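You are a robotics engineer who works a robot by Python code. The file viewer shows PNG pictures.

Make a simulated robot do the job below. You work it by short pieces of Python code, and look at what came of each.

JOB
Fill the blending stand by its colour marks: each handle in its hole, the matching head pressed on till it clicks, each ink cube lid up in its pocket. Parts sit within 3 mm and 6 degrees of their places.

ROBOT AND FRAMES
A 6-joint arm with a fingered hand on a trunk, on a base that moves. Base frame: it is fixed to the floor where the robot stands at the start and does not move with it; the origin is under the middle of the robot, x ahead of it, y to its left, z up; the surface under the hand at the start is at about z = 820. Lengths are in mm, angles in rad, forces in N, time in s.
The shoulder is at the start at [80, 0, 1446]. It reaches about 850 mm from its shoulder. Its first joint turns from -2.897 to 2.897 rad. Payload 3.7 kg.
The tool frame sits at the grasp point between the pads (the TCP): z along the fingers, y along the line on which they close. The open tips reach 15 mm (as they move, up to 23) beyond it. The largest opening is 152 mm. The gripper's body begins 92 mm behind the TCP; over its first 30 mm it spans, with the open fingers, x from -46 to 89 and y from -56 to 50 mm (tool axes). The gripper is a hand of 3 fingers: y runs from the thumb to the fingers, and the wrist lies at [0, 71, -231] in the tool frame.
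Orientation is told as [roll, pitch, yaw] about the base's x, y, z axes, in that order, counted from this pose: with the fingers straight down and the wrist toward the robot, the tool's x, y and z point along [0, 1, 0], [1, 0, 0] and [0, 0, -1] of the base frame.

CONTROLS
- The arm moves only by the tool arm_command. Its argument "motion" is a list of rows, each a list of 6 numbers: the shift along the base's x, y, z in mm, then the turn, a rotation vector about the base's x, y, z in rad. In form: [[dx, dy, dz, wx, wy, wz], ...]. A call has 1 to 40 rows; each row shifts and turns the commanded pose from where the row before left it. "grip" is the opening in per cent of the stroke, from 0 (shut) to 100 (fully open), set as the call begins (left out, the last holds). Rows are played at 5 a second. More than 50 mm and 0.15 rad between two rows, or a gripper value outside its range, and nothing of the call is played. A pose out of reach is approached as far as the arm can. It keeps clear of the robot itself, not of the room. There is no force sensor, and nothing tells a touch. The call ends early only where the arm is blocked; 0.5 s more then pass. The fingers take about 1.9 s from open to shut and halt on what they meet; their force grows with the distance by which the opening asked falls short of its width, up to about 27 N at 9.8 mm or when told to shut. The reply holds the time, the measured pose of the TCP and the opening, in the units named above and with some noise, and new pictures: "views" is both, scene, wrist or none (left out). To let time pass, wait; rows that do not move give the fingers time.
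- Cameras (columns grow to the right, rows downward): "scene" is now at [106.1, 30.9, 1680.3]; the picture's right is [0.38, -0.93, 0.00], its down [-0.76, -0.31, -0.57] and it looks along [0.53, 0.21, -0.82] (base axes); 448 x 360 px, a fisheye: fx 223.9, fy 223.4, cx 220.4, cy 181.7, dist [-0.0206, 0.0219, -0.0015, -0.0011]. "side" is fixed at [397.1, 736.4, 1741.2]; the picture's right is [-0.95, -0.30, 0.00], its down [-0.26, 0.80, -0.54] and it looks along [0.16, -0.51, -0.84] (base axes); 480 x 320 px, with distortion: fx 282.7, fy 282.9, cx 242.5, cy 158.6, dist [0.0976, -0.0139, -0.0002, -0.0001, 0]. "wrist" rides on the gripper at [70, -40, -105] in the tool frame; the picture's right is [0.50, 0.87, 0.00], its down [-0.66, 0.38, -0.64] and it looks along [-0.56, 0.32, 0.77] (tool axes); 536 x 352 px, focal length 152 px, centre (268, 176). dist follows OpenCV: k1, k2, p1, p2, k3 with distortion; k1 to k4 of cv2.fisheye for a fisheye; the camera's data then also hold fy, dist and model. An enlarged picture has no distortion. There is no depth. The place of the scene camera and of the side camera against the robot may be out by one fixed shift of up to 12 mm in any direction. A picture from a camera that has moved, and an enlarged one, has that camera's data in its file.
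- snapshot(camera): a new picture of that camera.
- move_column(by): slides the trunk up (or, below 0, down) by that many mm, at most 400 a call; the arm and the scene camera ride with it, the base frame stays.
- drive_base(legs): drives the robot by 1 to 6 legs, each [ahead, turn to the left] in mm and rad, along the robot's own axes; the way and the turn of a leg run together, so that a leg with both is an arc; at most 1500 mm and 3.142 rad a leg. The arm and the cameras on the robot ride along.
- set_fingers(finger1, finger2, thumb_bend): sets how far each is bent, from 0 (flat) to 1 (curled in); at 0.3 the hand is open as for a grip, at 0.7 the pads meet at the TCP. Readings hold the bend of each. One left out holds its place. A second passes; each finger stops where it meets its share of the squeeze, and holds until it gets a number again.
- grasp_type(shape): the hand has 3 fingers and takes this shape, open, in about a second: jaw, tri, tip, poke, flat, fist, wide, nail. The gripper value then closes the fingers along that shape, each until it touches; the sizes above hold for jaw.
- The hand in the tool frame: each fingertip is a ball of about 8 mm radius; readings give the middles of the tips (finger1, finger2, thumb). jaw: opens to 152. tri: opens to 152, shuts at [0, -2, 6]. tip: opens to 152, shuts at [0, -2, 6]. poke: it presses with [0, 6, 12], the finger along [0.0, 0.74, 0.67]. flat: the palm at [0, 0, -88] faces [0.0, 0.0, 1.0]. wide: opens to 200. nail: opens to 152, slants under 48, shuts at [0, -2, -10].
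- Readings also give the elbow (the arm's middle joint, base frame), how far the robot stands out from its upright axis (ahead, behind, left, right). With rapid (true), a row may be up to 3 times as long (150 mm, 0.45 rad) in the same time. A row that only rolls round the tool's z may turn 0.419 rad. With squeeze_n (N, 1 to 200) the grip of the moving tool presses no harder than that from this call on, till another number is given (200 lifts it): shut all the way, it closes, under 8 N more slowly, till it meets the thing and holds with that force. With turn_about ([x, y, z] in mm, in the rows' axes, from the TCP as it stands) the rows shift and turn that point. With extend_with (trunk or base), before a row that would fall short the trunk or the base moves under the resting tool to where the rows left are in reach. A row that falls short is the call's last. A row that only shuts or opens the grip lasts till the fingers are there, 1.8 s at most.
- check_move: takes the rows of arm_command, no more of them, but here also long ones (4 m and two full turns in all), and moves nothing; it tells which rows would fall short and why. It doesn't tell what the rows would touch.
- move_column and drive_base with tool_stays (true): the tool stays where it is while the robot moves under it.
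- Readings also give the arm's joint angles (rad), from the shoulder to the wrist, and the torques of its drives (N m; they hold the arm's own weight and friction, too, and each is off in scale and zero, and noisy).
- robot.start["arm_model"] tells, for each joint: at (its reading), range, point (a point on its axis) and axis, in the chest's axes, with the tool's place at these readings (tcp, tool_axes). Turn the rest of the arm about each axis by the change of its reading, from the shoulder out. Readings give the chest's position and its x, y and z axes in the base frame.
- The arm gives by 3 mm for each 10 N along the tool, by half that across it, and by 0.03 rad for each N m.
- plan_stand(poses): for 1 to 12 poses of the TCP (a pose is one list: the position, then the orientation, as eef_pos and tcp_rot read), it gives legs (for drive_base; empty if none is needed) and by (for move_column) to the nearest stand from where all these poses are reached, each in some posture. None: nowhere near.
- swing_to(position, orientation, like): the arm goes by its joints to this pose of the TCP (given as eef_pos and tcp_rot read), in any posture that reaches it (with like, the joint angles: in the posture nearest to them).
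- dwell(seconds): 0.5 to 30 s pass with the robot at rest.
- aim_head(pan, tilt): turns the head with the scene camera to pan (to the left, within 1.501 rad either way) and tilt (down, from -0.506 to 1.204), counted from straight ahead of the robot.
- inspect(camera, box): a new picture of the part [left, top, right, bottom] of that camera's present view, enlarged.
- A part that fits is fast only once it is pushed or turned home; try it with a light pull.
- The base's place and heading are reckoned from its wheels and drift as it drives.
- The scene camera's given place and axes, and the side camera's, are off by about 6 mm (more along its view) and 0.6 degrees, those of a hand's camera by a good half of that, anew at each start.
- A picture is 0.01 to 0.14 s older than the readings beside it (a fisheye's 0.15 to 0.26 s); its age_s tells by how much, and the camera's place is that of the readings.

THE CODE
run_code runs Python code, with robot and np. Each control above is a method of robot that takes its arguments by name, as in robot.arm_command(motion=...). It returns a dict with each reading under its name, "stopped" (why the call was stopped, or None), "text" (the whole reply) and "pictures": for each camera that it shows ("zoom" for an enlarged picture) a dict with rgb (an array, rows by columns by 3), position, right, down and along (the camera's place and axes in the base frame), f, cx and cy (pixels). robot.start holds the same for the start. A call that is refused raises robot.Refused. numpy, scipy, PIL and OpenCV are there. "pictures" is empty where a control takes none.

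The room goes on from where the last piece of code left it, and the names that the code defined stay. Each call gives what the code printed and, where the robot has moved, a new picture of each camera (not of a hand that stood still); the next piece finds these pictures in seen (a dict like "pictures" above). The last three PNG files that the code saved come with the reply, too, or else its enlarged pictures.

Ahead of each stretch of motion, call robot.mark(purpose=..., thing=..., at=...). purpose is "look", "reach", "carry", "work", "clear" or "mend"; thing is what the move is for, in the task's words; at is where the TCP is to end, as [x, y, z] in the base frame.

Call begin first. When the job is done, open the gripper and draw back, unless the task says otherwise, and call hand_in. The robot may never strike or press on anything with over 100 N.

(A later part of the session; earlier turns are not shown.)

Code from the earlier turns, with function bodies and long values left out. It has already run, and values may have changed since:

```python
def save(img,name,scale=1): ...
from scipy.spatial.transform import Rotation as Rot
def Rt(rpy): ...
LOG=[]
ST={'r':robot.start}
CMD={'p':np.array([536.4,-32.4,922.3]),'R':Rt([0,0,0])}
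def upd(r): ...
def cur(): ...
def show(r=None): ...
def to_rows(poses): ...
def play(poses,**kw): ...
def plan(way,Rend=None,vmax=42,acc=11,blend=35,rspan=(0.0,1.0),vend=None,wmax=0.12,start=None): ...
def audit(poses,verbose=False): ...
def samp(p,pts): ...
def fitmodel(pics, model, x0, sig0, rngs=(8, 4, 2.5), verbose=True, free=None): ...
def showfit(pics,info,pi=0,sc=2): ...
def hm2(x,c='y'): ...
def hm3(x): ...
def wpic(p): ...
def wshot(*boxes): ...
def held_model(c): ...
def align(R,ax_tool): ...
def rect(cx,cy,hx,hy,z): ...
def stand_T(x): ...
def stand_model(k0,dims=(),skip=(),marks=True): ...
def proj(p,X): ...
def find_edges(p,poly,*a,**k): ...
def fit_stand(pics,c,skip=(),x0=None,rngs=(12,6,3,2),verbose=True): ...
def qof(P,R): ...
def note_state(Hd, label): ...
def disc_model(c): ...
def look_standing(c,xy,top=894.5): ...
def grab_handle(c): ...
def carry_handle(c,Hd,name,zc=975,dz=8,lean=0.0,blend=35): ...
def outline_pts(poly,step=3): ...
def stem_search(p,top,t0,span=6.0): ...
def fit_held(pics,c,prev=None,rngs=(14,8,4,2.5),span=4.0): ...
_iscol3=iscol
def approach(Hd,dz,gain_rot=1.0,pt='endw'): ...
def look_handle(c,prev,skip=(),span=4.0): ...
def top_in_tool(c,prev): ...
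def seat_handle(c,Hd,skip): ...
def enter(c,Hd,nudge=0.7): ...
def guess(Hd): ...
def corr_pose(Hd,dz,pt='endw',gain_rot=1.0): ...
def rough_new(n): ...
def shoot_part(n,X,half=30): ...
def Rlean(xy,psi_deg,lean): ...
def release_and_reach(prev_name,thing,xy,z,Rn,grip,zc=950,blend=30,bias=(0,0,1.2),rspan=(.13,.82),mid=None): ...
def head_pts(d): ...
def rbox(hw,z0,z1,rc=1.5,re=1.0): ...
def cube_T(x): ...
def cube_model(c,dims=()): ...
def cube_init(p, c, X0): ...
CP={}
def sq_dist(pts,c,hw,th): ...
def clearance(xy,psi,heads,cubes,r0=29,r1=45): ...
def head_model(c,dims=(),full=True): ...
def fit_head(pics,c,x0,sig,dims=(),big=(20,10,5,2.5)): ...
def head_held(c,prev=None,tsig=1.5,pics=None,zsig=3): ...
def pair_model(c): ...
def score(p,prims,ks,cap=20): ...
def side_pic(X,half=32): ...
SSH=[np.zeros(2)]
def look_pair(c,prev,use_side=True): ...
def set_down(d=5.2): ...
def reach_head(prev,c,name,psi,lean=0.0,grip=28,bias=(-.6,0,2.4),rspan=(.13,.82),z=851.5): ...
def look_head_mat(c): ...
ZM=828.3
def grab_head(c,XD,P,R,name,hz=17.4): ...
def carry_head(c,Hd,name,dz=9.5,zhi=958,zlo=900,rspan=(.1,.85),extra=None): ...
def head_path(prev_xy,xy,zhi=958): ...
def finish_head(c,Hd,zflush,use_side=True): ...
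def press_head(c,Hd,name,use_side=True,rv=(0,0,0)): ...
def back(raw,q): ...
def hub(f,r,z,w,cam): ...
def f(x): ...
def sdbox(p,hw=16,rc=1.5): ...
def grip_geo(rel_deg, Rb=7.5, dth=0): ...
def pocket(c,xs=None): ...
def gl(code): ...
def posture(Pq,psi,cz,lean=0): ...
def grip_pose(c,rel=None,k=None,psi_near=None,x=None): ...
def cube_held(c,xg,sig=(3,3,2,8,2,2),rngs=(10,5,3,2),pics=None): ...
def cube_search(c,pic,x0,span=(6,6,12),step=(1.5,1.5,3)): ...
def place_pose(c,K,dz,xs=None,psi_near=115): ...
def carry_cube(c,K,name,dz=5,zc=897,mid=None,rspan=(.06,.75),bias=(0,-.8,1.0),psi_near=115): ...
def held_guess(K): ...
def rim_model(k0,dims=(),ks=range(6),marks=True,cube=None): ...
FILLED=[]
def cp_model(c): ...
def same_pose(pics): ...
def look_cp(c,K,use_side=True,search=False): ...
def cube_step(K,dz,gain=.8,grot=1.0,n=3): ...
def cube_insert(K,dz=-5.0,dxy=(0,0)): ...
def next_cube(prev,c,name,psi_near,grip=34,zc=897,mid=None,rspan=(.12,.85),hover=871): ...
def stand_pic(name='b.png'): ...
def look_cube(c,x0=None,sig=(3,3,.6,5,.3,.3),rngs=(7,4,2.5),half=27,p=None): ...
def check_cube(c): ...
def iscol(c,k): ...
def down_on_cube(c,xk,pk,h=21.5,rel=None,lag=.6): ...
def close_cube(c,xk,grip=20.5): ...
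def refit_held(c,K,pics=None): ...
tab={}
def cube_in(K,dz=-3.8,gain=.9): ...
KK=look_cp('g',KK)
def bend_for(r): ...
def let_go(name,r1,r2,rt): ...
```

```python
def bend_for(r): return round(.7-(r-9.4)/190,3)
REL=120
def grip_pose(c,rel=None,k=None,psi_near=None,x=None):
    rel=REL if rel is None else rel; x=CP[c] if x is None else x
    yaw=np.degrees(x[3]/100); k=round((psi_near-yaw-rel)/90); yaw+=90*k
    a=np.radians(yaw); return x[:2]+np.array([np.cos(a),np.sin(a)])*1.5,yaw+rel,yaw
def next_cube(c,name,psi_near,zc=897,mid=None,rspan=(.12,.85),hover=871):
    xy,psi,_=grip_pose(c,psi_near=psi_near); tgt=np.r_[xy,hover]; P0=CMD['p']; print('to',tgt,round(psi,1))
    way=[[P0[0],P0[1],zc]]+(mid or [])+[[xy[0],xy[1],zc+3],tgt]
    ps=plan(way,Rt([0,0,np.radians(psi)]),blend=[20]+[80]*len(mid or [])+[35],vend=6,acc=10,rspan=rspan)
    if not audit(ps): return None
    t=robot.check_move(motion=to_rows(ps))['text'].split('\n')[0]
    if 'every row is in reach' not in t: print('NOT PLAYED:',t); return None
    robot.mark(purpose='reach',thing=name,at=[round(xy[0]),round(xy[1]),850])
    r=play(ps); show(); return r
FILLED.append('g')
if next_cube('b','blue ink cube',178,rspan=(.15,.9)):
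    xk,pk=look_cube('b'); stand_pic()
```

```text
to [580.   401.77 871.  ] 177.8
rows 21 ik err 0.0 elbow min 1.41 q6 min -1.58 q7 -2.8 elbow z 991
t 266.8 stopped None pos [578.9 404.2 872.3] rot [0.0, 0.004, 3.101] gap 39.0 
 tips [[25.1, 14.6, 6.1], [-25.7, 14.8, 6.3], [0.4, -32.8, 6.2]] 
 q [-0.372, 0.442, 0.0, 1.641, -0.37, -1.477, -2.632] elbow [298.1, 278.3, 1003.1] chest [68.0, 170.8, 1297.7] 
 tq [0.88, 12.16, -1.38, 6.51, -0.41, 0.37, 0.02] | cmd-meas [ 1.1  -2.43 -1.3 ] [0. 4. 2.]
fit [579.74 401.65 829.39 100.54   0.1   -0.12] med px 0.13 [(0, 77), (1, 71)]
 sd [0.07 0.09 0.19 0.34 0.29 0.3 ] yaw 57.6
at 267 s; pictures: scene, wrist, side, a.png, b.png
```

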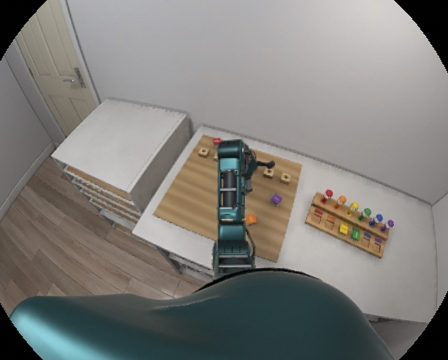

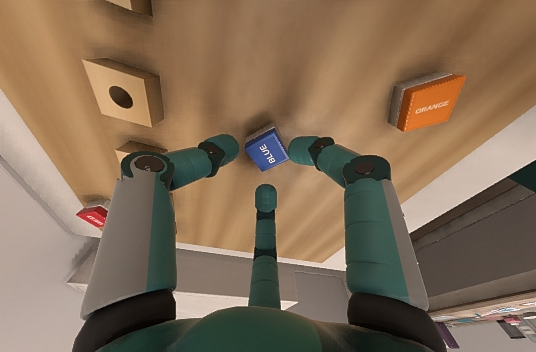

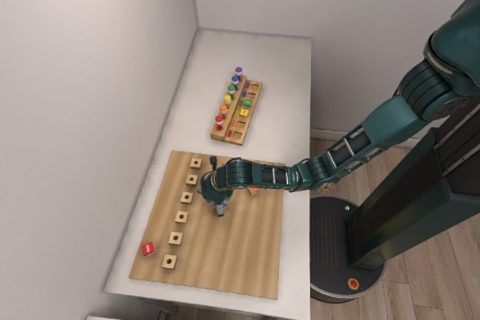

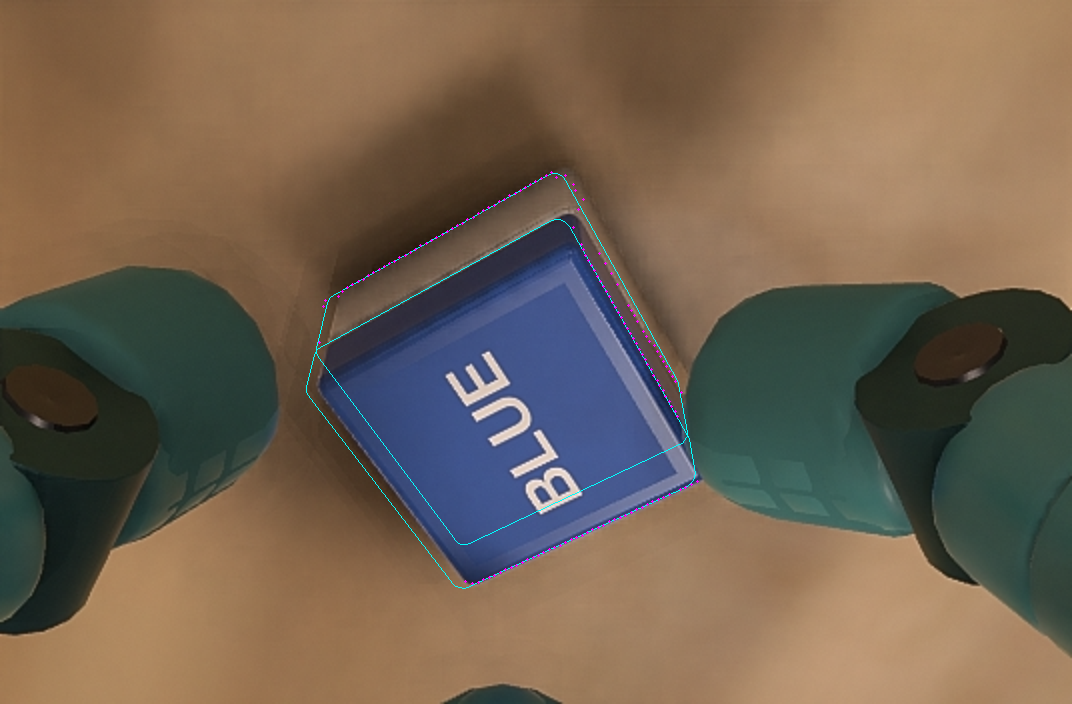

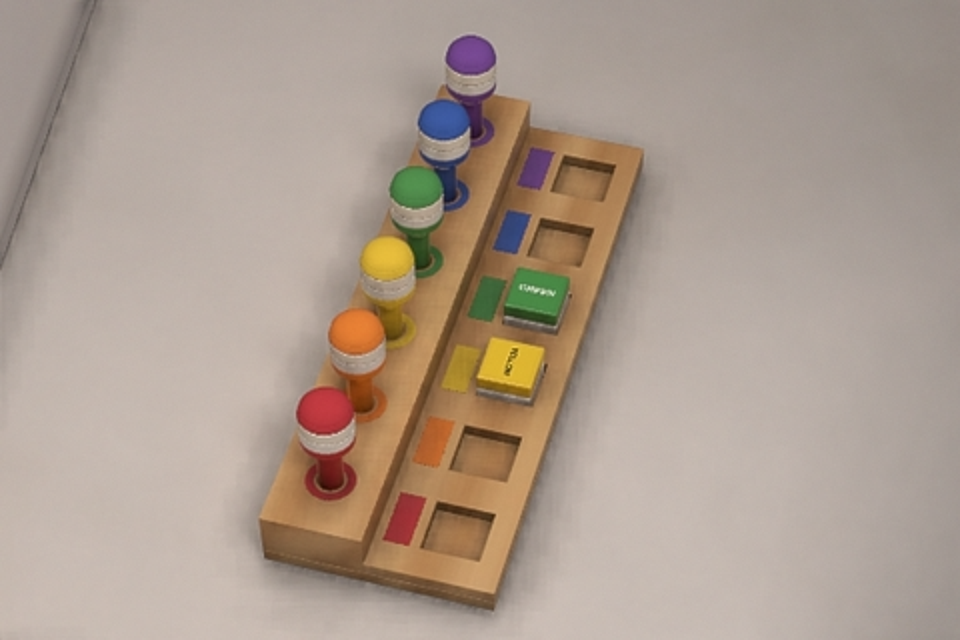

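```python
def iscol(c,k):
    if k=='notfinger': return ~_iscol3(c,'finger')
    a=np.asarray(c,float); r_,g_,b_=a[...,0],a[...,1],a[...,2]
    if k=='g': return _iscol3(c,'g')|((g_>r_*.98)&(g_>b_*1.45))
    if k=='b': return _iscol3(c,'b')|((b_>r_*1.03)&(b_>g_*1.1))
    if k=='p': return _iscol3(c,'p')|((b_>g_*1.12)&(r_>g_*1.2)&(b_>r_*.7))
    return _iscol3(c,k)
xk,pk=look_cube('b',p=pk)
def down_on_cube(c,xk,pk,h=21.8,rel=None,lag=.6,grip=34.5):
    psi0=np.degrees(np.arctan2(pk['R'][1,1],pk['R'][0,1]))
    xy,psi,yaw=grip_pose(c,rel=rel,psi_near=psi0,x=xk); z=(xk[2]+ZM)/2+h
    d=np.r_[xy,z]-pk['P']-(1-lag)*(CMD['p']-pk['P']); dpsi=np.radians((psi-psi0+180)%360-180); p0,Rs=CMD['p'].copy(),CMD['R']; print('step',d,'turn',np.degrees(dpsi).round(1))
    play([(p0+d*[a,a,b],Rot.from_rotvec([0,0,dpsi*a]).as_matrix()@Rs) for a,b in ((.5,.15),(.9,.5),(1,.85),(1,1))],grip=grip); show()
    x,p=look_cube(c,x0=np.r_[xk[:4],0,0]); xy2,_,yaw=grip_pose(c,rel=rel,psi_near=psi0,x=x); e=p['P'][:2]-xy2; a=np.radians(yaw)
    print('TCP minus plan, cube frame',np.array([[np.cos(a),np.sin(a)],[-np.sin(a),np.cos(a)]])@e,'world',e,'height',round(p['P'][2]-x[2],1)); return x,p
if abs(xk[2]-ZM)<1.6: xk,pk=down_on_cube('b',xk,pk)
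```

```text
fit [578.89 402.82 825.63 100.66  -0.2   -0.36] med px 0.42 [(0, 137), (1, 70)]
 sd [0.07 0.14 0.28 0.38 0.29 0.28] yaw 57.7
at 267 s; pictures: a.png
```

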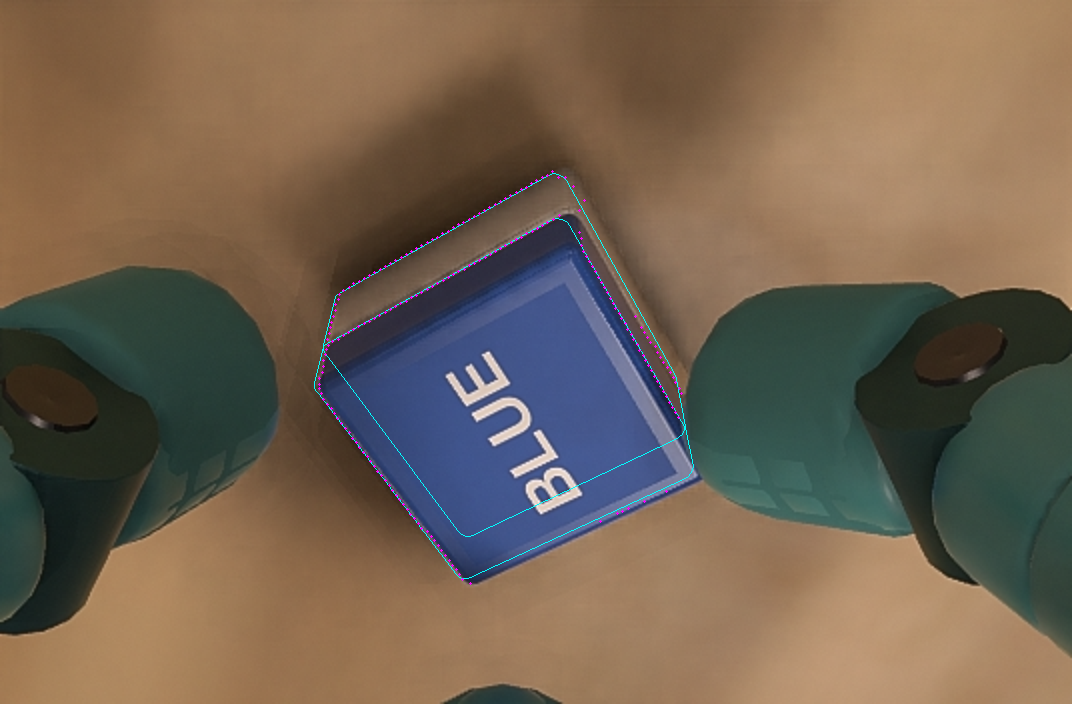

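```python
def edge_refine(c,p,x0,span=1.8,step=.45):
    M=cube_model(c); f_=lambda x:score(p,M(x),(0,),cap=30)*2+score(p,M(x),(1,),cap=30)
    best=max((f_(x0+[a,b,0,t,0,0]),a,b,t) for a in np.arange(-span,span+.01,step) for b in np.arange(-span,span+.01,step) for t in (-2.6,0,2.6))
    return x0+[best[1],best[2],0,best[3],0,0]
def look_cube(c,x0=None,sig=(3,3,.6,5,.3,.3),rngs=(3,2.5,2),half=27,p=None):
    x0=np.r_[CP[c][:2],ZM+.4,CP[c][3],0,0] if x0 is None else x0
    p=p or shoot_part('K'+c,x0[:3]+[0,0,15],half); samp(p,np.zeros((1,2)))
    x0=edge_refine(c,p,cube_search(c,p,x0,(5,5,3),(1,1,3)))
    x,info=fitmodel([p],cube_model(c),x0,sig,rngs=rngs); showfit([p],info,0,2).save('a.png'); print(' sd',info['sd'],'yaw',np.degrees(x[3]/100).round(1))
    return x,p
xk,pk=look_cube('b',p=pk)
```

```text
fit [579.05 400.88 829.02 101.11   0.    -0.25] med px 0.28 [(0, 135), (1, 89)]
 sd [0.06 0.11 0.19 0.31 0.27 0.26] yaw 57.9
at 267 s; pictures: a.png
```

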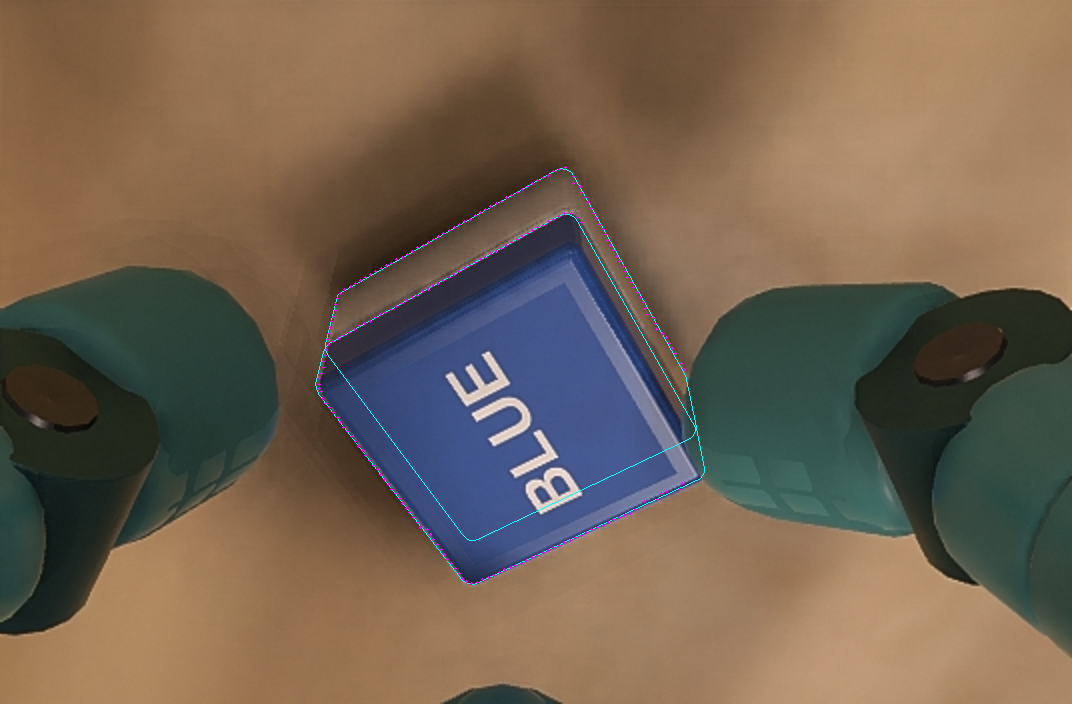

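```python
xk,pk=down_on_cube('b',xk,pk)
def close_cube(c,xk,grip=20.5):
    play([(CMD['p'],CMD['R'])],grip=grip,squeeze_n=12); show()
    P_,R_=cur(); K={'base':R_.T@(xk[:3]-P_),'Rc':R_.T@Rot.from_rotvec([0,0,xk[3]/100]).as_matrix()}
    return refit_held(c,K)
if np.linalg.norm(pk['P'][:2]-xk[:2])<4.5 and 20<pk['P'][2]-xk[2]<23.5: KK=close_cube('b',xk)
```

```text
step [  0.58  -0.79 -21.22] turn 0.2
t 267.8 stopped None pos [578.8 402.5 849.7] rot [0.003, 0.003, 3.111] gap 51.8 
 tips [[29.5, 17.0, 6.9], [-29.8, 16.7, 5.7], [-0.1, -33.8, 6.5]] 
 q [-0.37, 0.421, 0.0, 1.587, -0.367, -1.403, -2.616] elbow [291.7, 275.2, 1000.8] chest [68.0, 170.9, 1297.7] 
 tq [0.77, 12.27, -1.38, 6.58, -0.48, 0.43, 0.11] | cmd-meas [ 1.78 -1.52  0.08] [ 3.  3. -3.]
fit [578.03 400.01 828.94 101.    -0.08  -0.13] med px 0.25 [(0, 135), (1, 94)]
 sd [0.06 0.11 0.14 0.33 0.27 0.26] yaw 57.9
TCP minus plan, cube frame [1.47 0.87] world [0.05 1.7 ] height 21.0
t 269.1 stopped None pos [578.8 402.4 850. ] rot [0.001, 0.003, 3.111] gap 36.9 
 tips [[19.7, 10.8, 3.4], [-21.8, 12.4, 6.4], [-0.1, -25.9, 6.3]] 
 q [-0.368, 0.421, 0.0, 1.588, -0.367, -1.403, -2.615] elbow [291.7, 275.2, 1000.8] chest [68.0, 170.8, 1297.7] 
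 tq [0.58, 12.55, -1.34, 6.23, -0.47, 0.34, 0.04] | cmd-meas [ 1.78 -1.42 -0.22] [ 1.  3. -3.]
fit [578.86 400.97 831.34 102.13  -6.82   3.61] med px 0.15 [(0, 104), (1, 48)]
 base in tool [ 1.9  -0.   18.89] yaw 58.5 tilt % [-6.82  3.61] sd [0.1  0.12 0.17 0.47 0.54 0.49]
 rel 119.6 TCP in cube frame [ 0.16  0.9  18.96] tips [[-22.0, 0.5, 13.8], [13.4, 22.5, 13.6], [13.5, -21.5, 13.6]]
at 269 s; pictures: scene, wrist, side, a.png
```

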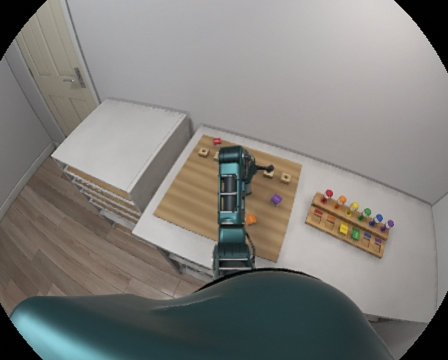

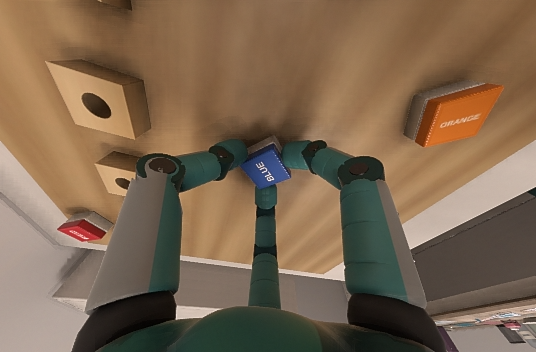

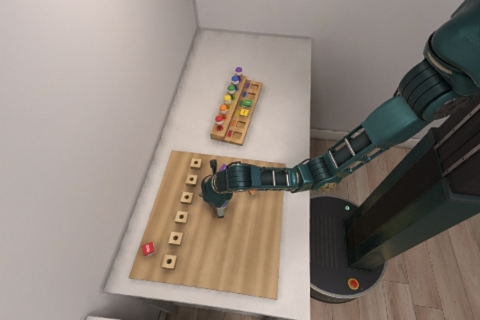

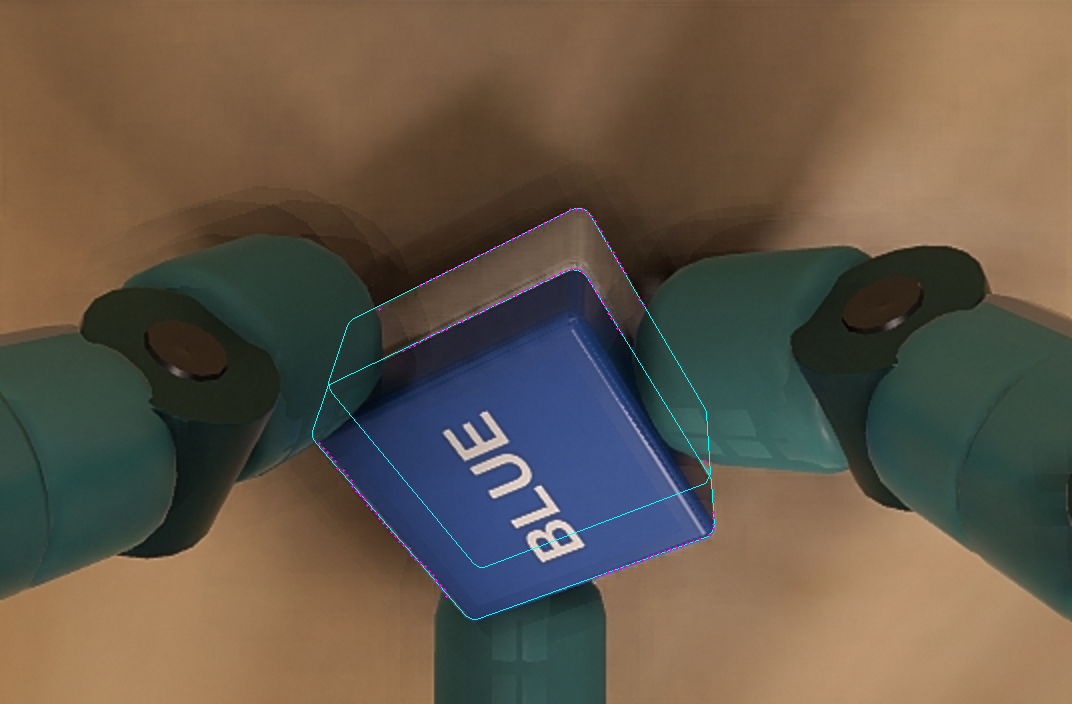

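```python
if carry_cube('b',KK,'blue ink cube',dz=4.5,bias=(-1.0,-1.0,.3),psi_near=122,rspan=(.04,.7)):
    KK=refit_held('b',KK); KK=look_cp('b',KK)
```

```text
to [ 629.49 -124.36  863.26] psi 122.2 tool z [ 0.08  0.01 -1.  ]
rows 23 ik err 0.0 elbow min 1.22 q6 min -1.63 q7 -2.71 elbow z 993
rows 23 ik err 0.0 elbow min 1.22 q6 min -1.63 q7 -2.71 elbow z 993
t 274.2 stopped None pos [ 628.8 -122.7  864.4] rot [-0.07, 0.038, 2.131] gap 36.6 
 tips [[20.0, 11.0, 4.9], [-21.3, 11.8, 4.9], [-0.5, -25.6, 5.5]] 
 q [0.707, 0.644, 0.0, 1.229, -0.29, -1.19, -2.623] elbow [347.3, 67.6, 1045.7] chest [68.1, 170.5, 1297.7] 
 tq [0.41, 14.74, -1.51, 7.18, -0.42, 0.37, 0.09] | cmd-meas [ 0.69 -1.66 -1.14] [1. 1. 1.]
fit [ 628.98 -123.71  846.      4.     -0.79   -5.43] med px 0.16 [(0, 81), (1, 60)]
 base in tool [ 1.44 -0.39 18.59] yaw 2.3 tilt % [-0.79 -5.43] sd [0.1  0.12 0.2  0.5  0.45 0.76]
 rel 119.9 TCP in cube frame [ 0.59  0.82 18.63] tips [[-22.1, 0.5, 13.1], [13.3, 21.7, 14.3], [13.9, -21.1, 13.2]]
fit [ 628.98 -123.7   846.      3.99   -0.74   -5.42] med px 0.17 [(0, 81), (1, 60)]
 base in tool [ 1.43 -0.39 18.59] yaw 2.3 tilt % [-0.74 -5.42] sd [0.09 0.12 0.2  0.48 0.45 0.73]
 stand [ 700.96 -121.87  860.96    4.12   -0.07   -0.24] med 0.17 n 193
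 wrist only off [-1.38  1.09  5.3 ] | joint off [-1.06  1.52  4.76] dyaw -0.44 tilt [-0.23 -5.76] stand [ 700.69 -121.83  861.34    4.47    0.48   -0.72] side shift [ 0.51 -2.79] med 0.23
at 274 s; pictures: scene, wrist, side, a.png, b.png, c.png
```

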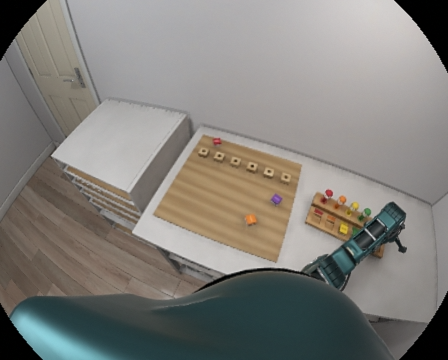

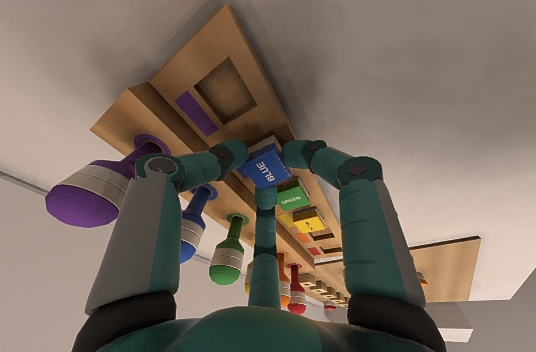

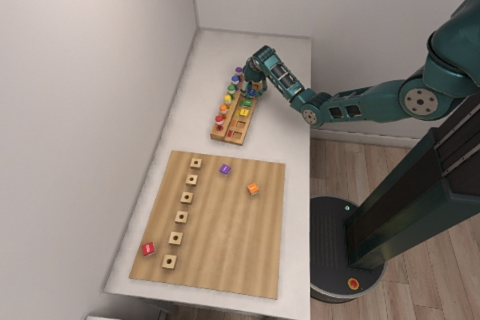

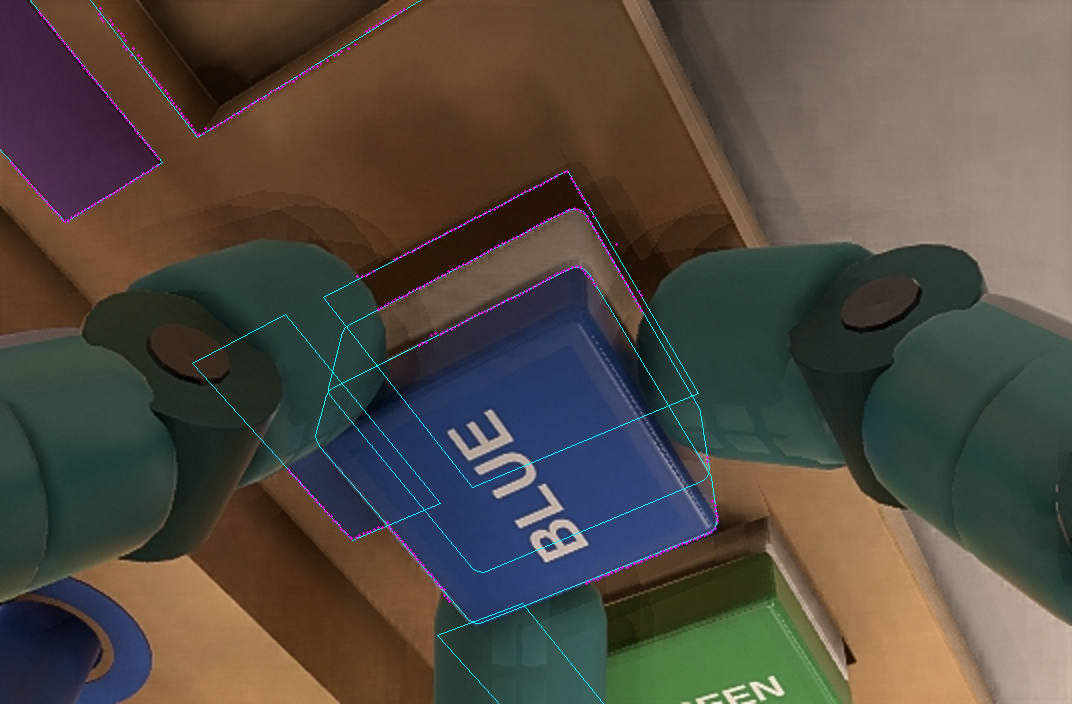

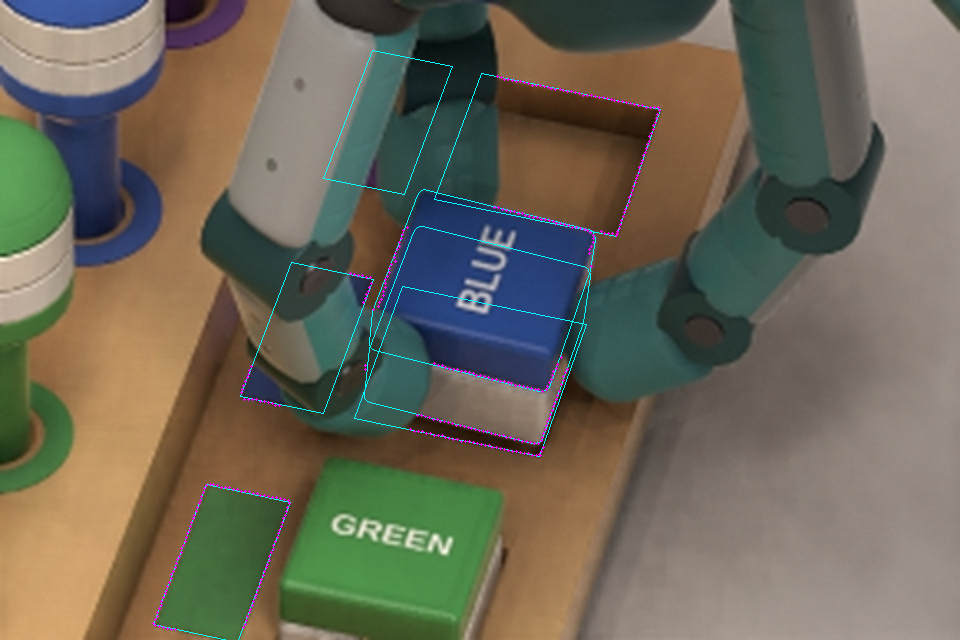

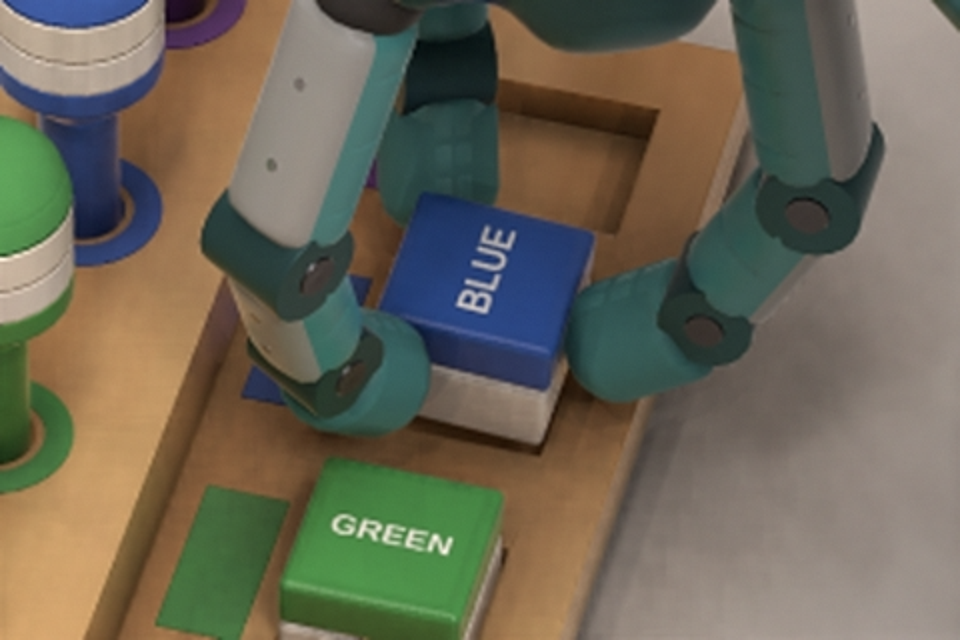

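```python
cube_step(KK,1.8,gain=.95,grot=.9); KK=look_cp('b',KK)
```

```text
t 275.3 stopped None pos [ 629.7 -124.4  860.5] rot [-0.028, 0.006, 2.14] gap 36.4 
 tips [[20.0, 11.0, 4.9], [-21.3, 11.8, 4.9], [-0.5, -25.6, 5.5]] 
 q [0.698, 0.689, 0.0, 1.143, -0.307, -1.194, -2.63] elbow [358.6, 64.0, 1056.2] chest [67.9, 170.6, 1297.7] 
 tq [0.47, 15.21, -1.38, 7.04, -0.41, 0.4, 0.08] | cmd-meas [ 1.79 -1.44 -0.19] [-2.  1.  0.]
fit [ 629.71 -125.19  842.59    4.57   -0.34   -0.68] med px 0.13 [(0, 73), (1, 59)]
 base in tool [ 1.43 -0.48 18.42] yaw 2.6 tilt % [-0.34 -0.68] sd [0.08 0.11 0.16 0.45 0.52 0.74]
 stand [ 700.9  -121.83  860.      4.1    -0.08   -0.24] med 0.15 n 211
 wrist only off [-0.6  -0.45  2.86] | joint off [-0.26 -0.    2.17] dyaw -0.17 tilt [ 0.32 -0.55] stand [ 700.64 -121.82  860.39    4.4     0.42   -0.59] side shift [ 0.5  -2.14] med 0.24
at 275 s; pictures: scene, wrist, side, a.png, b.png, c.png
```

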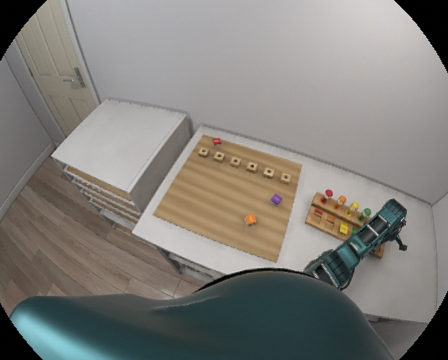

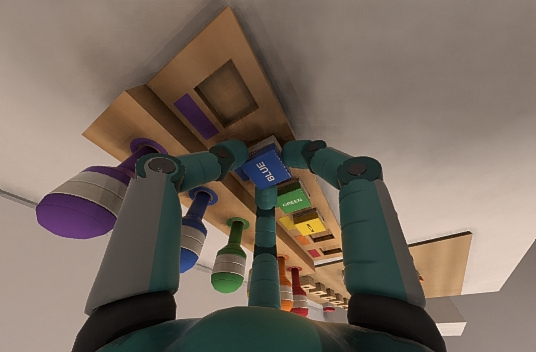

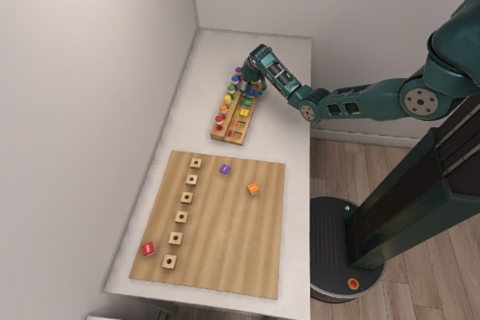

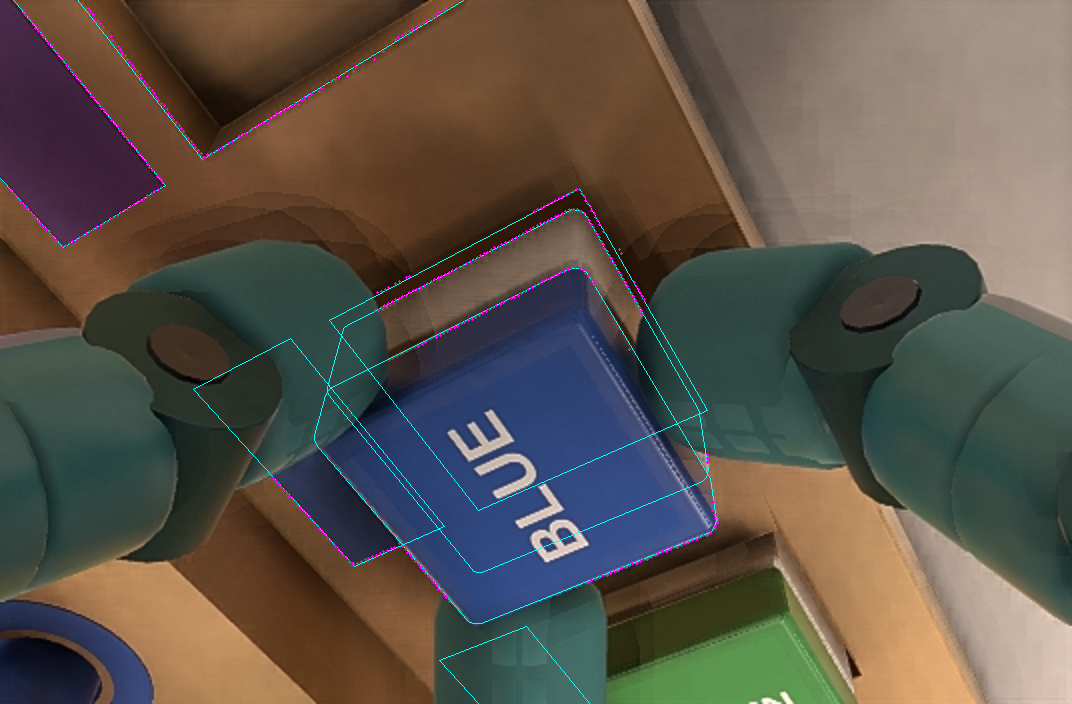

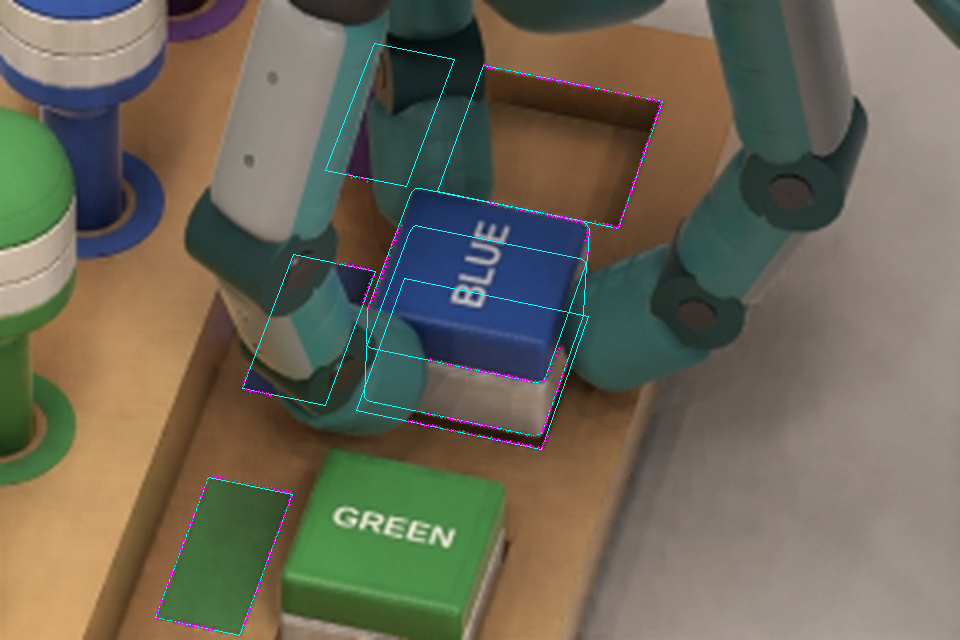

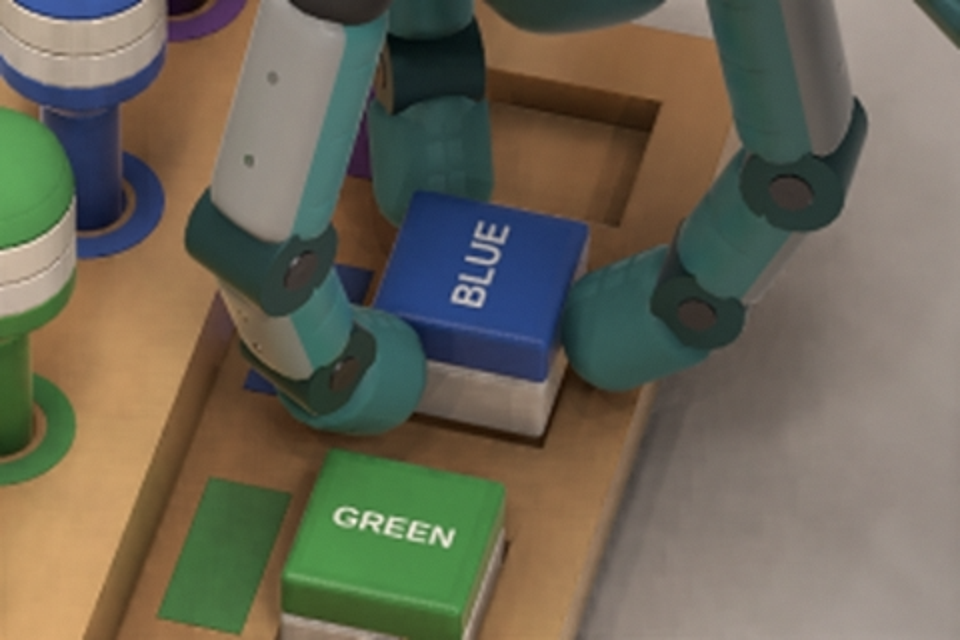

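```python
cube_in(KK,dz=-3.2,gain=.5); KK=look_cp('b',KK)
```

```text
t 276.6 stopped None pos [ 632.  -124.6  854.6] rot [-0.028, 0.006, 2.14] gap 37.0 
 tips [[20.0, 11.0, 4.9], [-21.3, 11.8, 4.9], [-0.5, -25.6, 5.5]] 
 q [0.698, 0.689, 0.0, 1.117, -0.311, -1.171, -2.621] elbow [358.6, 64.0, 1056.2] chest [68.0, 170.6, 1297.7] 
 tq [0.4, 16.08, -1.5, 6.49, -0.47, 0.45, 0.11] | cmd-meas [-0.38 -1.24  0.34] [-2.  1.  0.]
fit [ 632.09 -122.21  833.46    3.49    7.62   -0.46] med px 0.29 [(0, 69), (1, 34)]
 base in tool [-0.89  1.55 21.05] yaw 2.0 tilt % [ 7.62 -0.46] sd [0.18 0.17 0.23 0.94 0.62 1.67]
 stand [ 701.45 -121.52  859.72    4.11   -0.06   -0.26] med 0.13 n 227
 wrist only off [ 1.23  2.23 -5.98] | joint off [ 0.98  2.39 -5.82] dyaw 0.26 tilt [7.79 0.22] stand [ 701.27 -121.48  859.98    4.36    0.31   -0.94] side shift [-0.27 -1.65] med 0.21
at 277 s; pictures: scene, wrist, side, a.png, b.png, c.png
```

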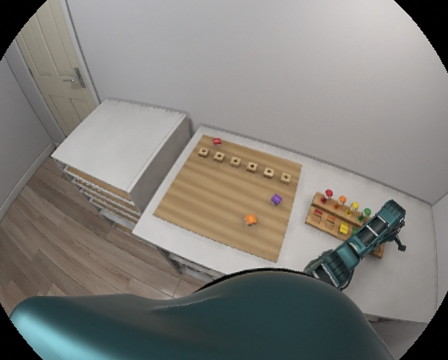

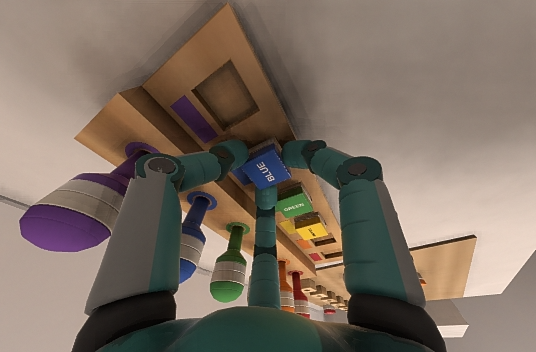

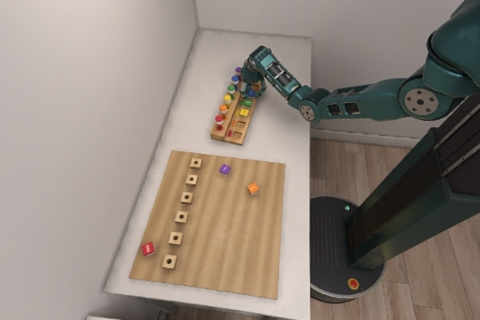

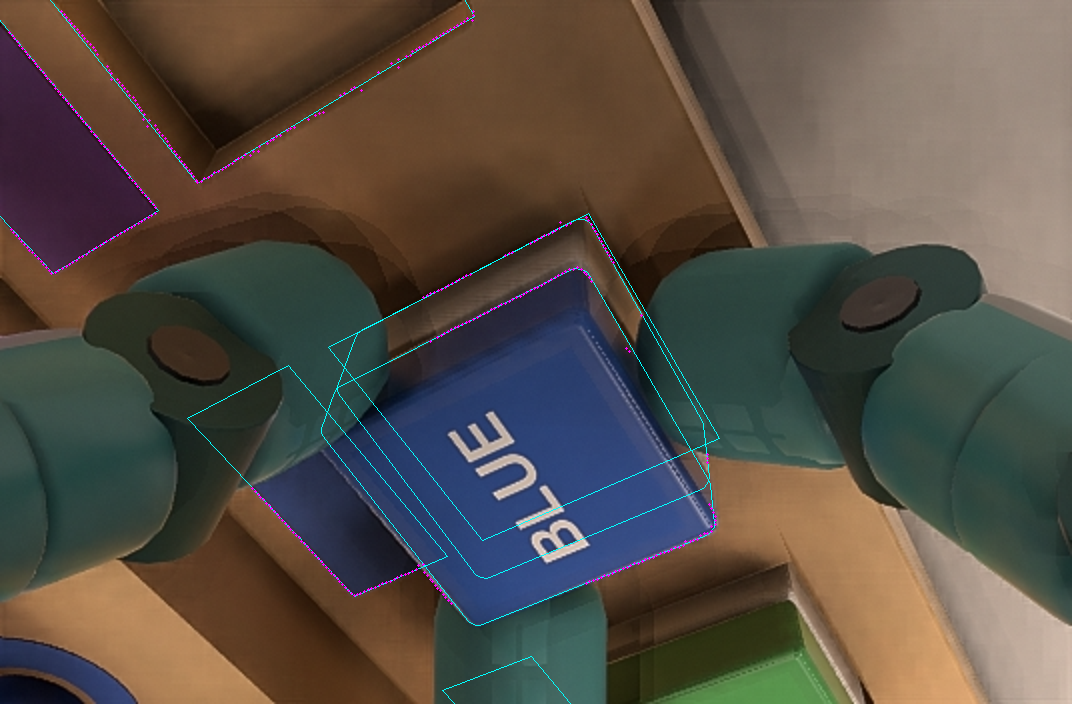

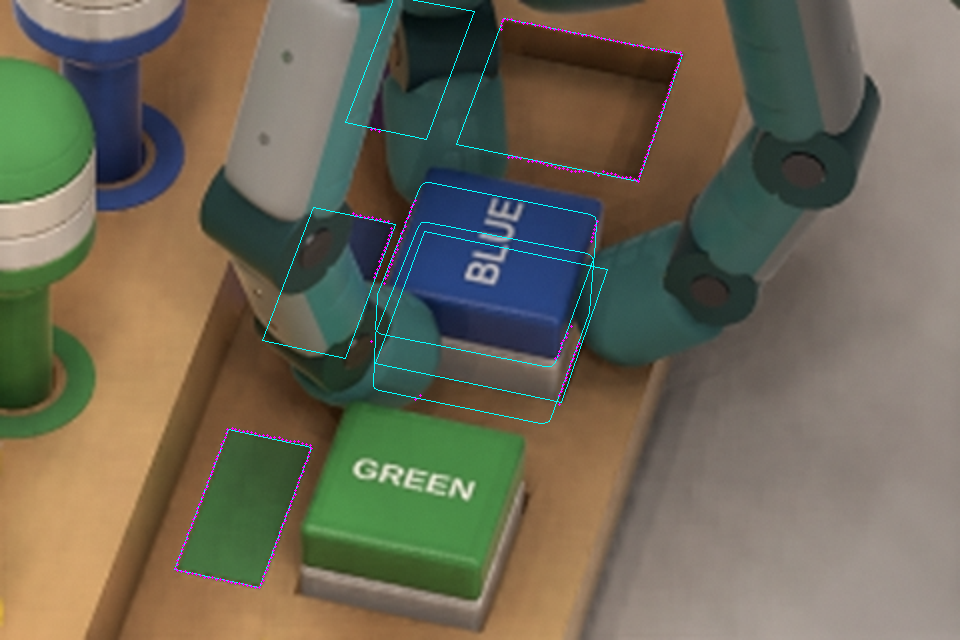

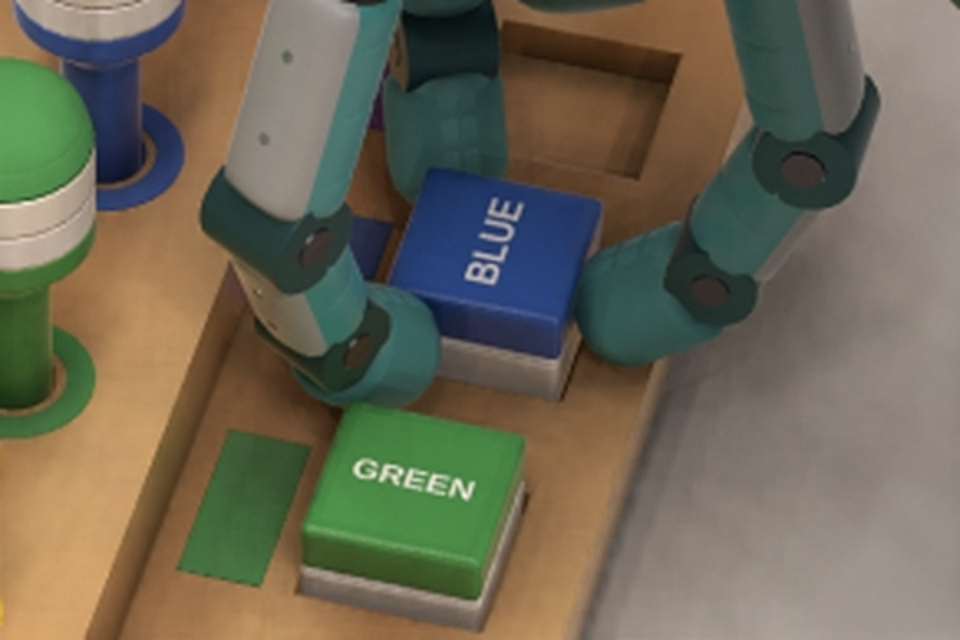

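```python
let_go('blue ink cube',30,28.2,32); check_cube('b'); save(wshot([222,108,314,200])[0],'a.png',2)
```

```text
t 277.9 stopped None pos [ 632.3 -124.7  854.9] rot [-0.028, 0.006, 2.14] gap 37.6 
 tips [[25.5, 15.3, 6.1], [-24.0, 13.9, 5.9], [-0.1, -30.1, 6.2]] 
 q [0.698, 0.689, 0.0, 1.119, -0.311, -1.171, -2.621] elbow [358.6, 64.0, 1056.2] chest [68.0, 170.6, 1297.7] 
 tq [0.49, 15.51, -1.49, 6.6, -0.43, 0.36, 0.05] | cmd-meas [-0.68 -1.14  0.04] [-2.  1.  0.]
[0.59, 0.6, 0.58] [29.74 27.73 30.1 ]
at 278 s; pictures: scene, wrist, side, b.png, a.png
```

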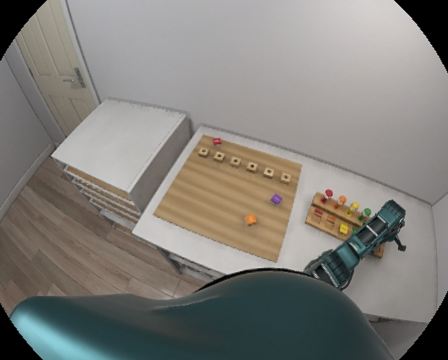

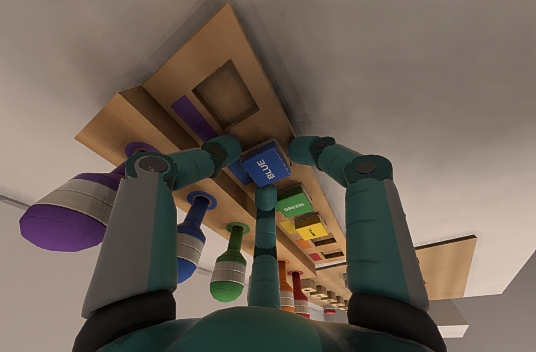

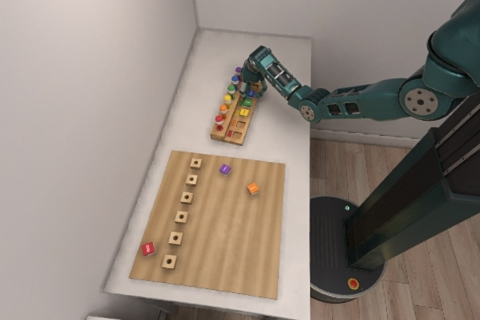

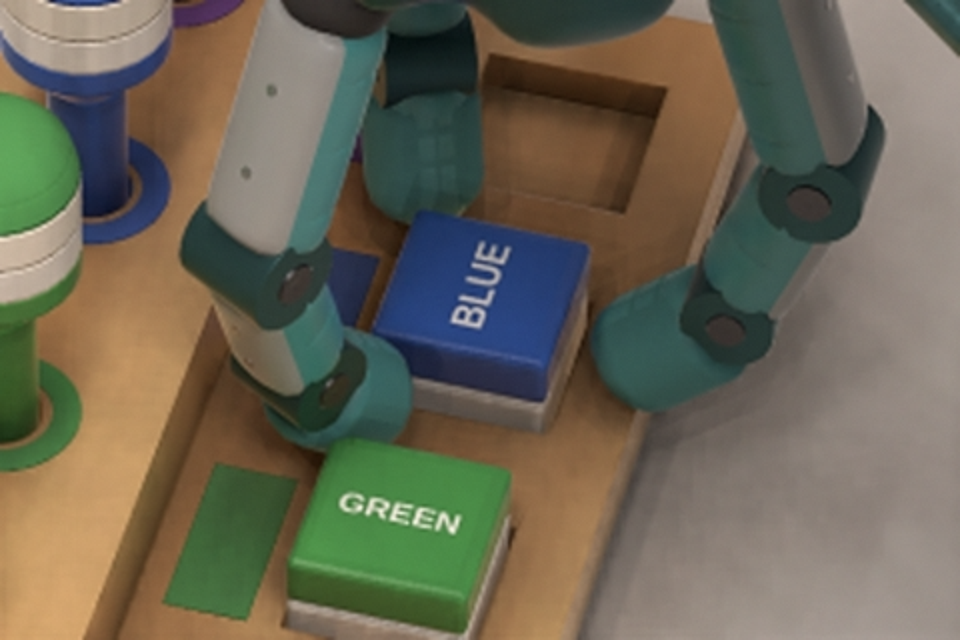

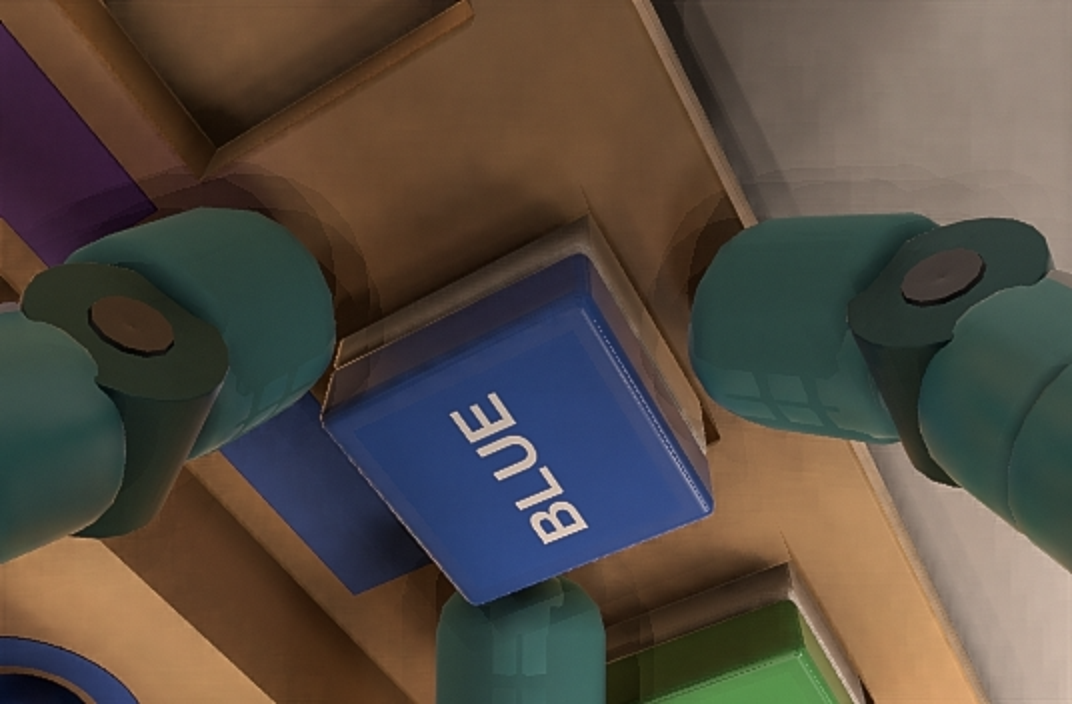

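```python
FILLED.append('b')
if next_cube('p','purple ink cube',108,mid=[[598,60,899]],rspan=(.3,.95),zc=895):
    xk,pk=look_cube('p'); stand_pic()
```

```text
to [611.31 265.09 871.  ] 108.2
rows 16 ik err 0.0 elbow min 1.13 q6 min -1.93 q7 -2.65 elbow z 1009
t 281.4 stopped None pos [610.7 266.1 869.9] rot [-0.001, -0.003, 1.888] gap 37.4 
 tips [[25.5, 15.3, 6.1], [-24.0, 13.9, 5.9], [-0.1, -30.1, 6.2]] 
 q [-0.147, 0.564, 0.0, 1.417, -0.74, -1.887, -1.838] elbow [347.9, 253.0, 1029.8] chest [68.1, 170.7, 1297.7] 
 tq [0.72, 14.04, -1.41, 5.65, -0.63, 0.07, 0.05] | cmd-meas [ 0.61 -1.01  1.1 ] [-3.  0. -0.]
fit [611.05 264.23 828.21 136.54  -0.18   0.01] med px 0.14 [(0, 130), (1, 75)]
 sd [0.07 0.07 0.14 0.27 0.25 0.26] yaw 78.2
at 281 s; pictures: scene, wrist, side, a.png, b.png
```

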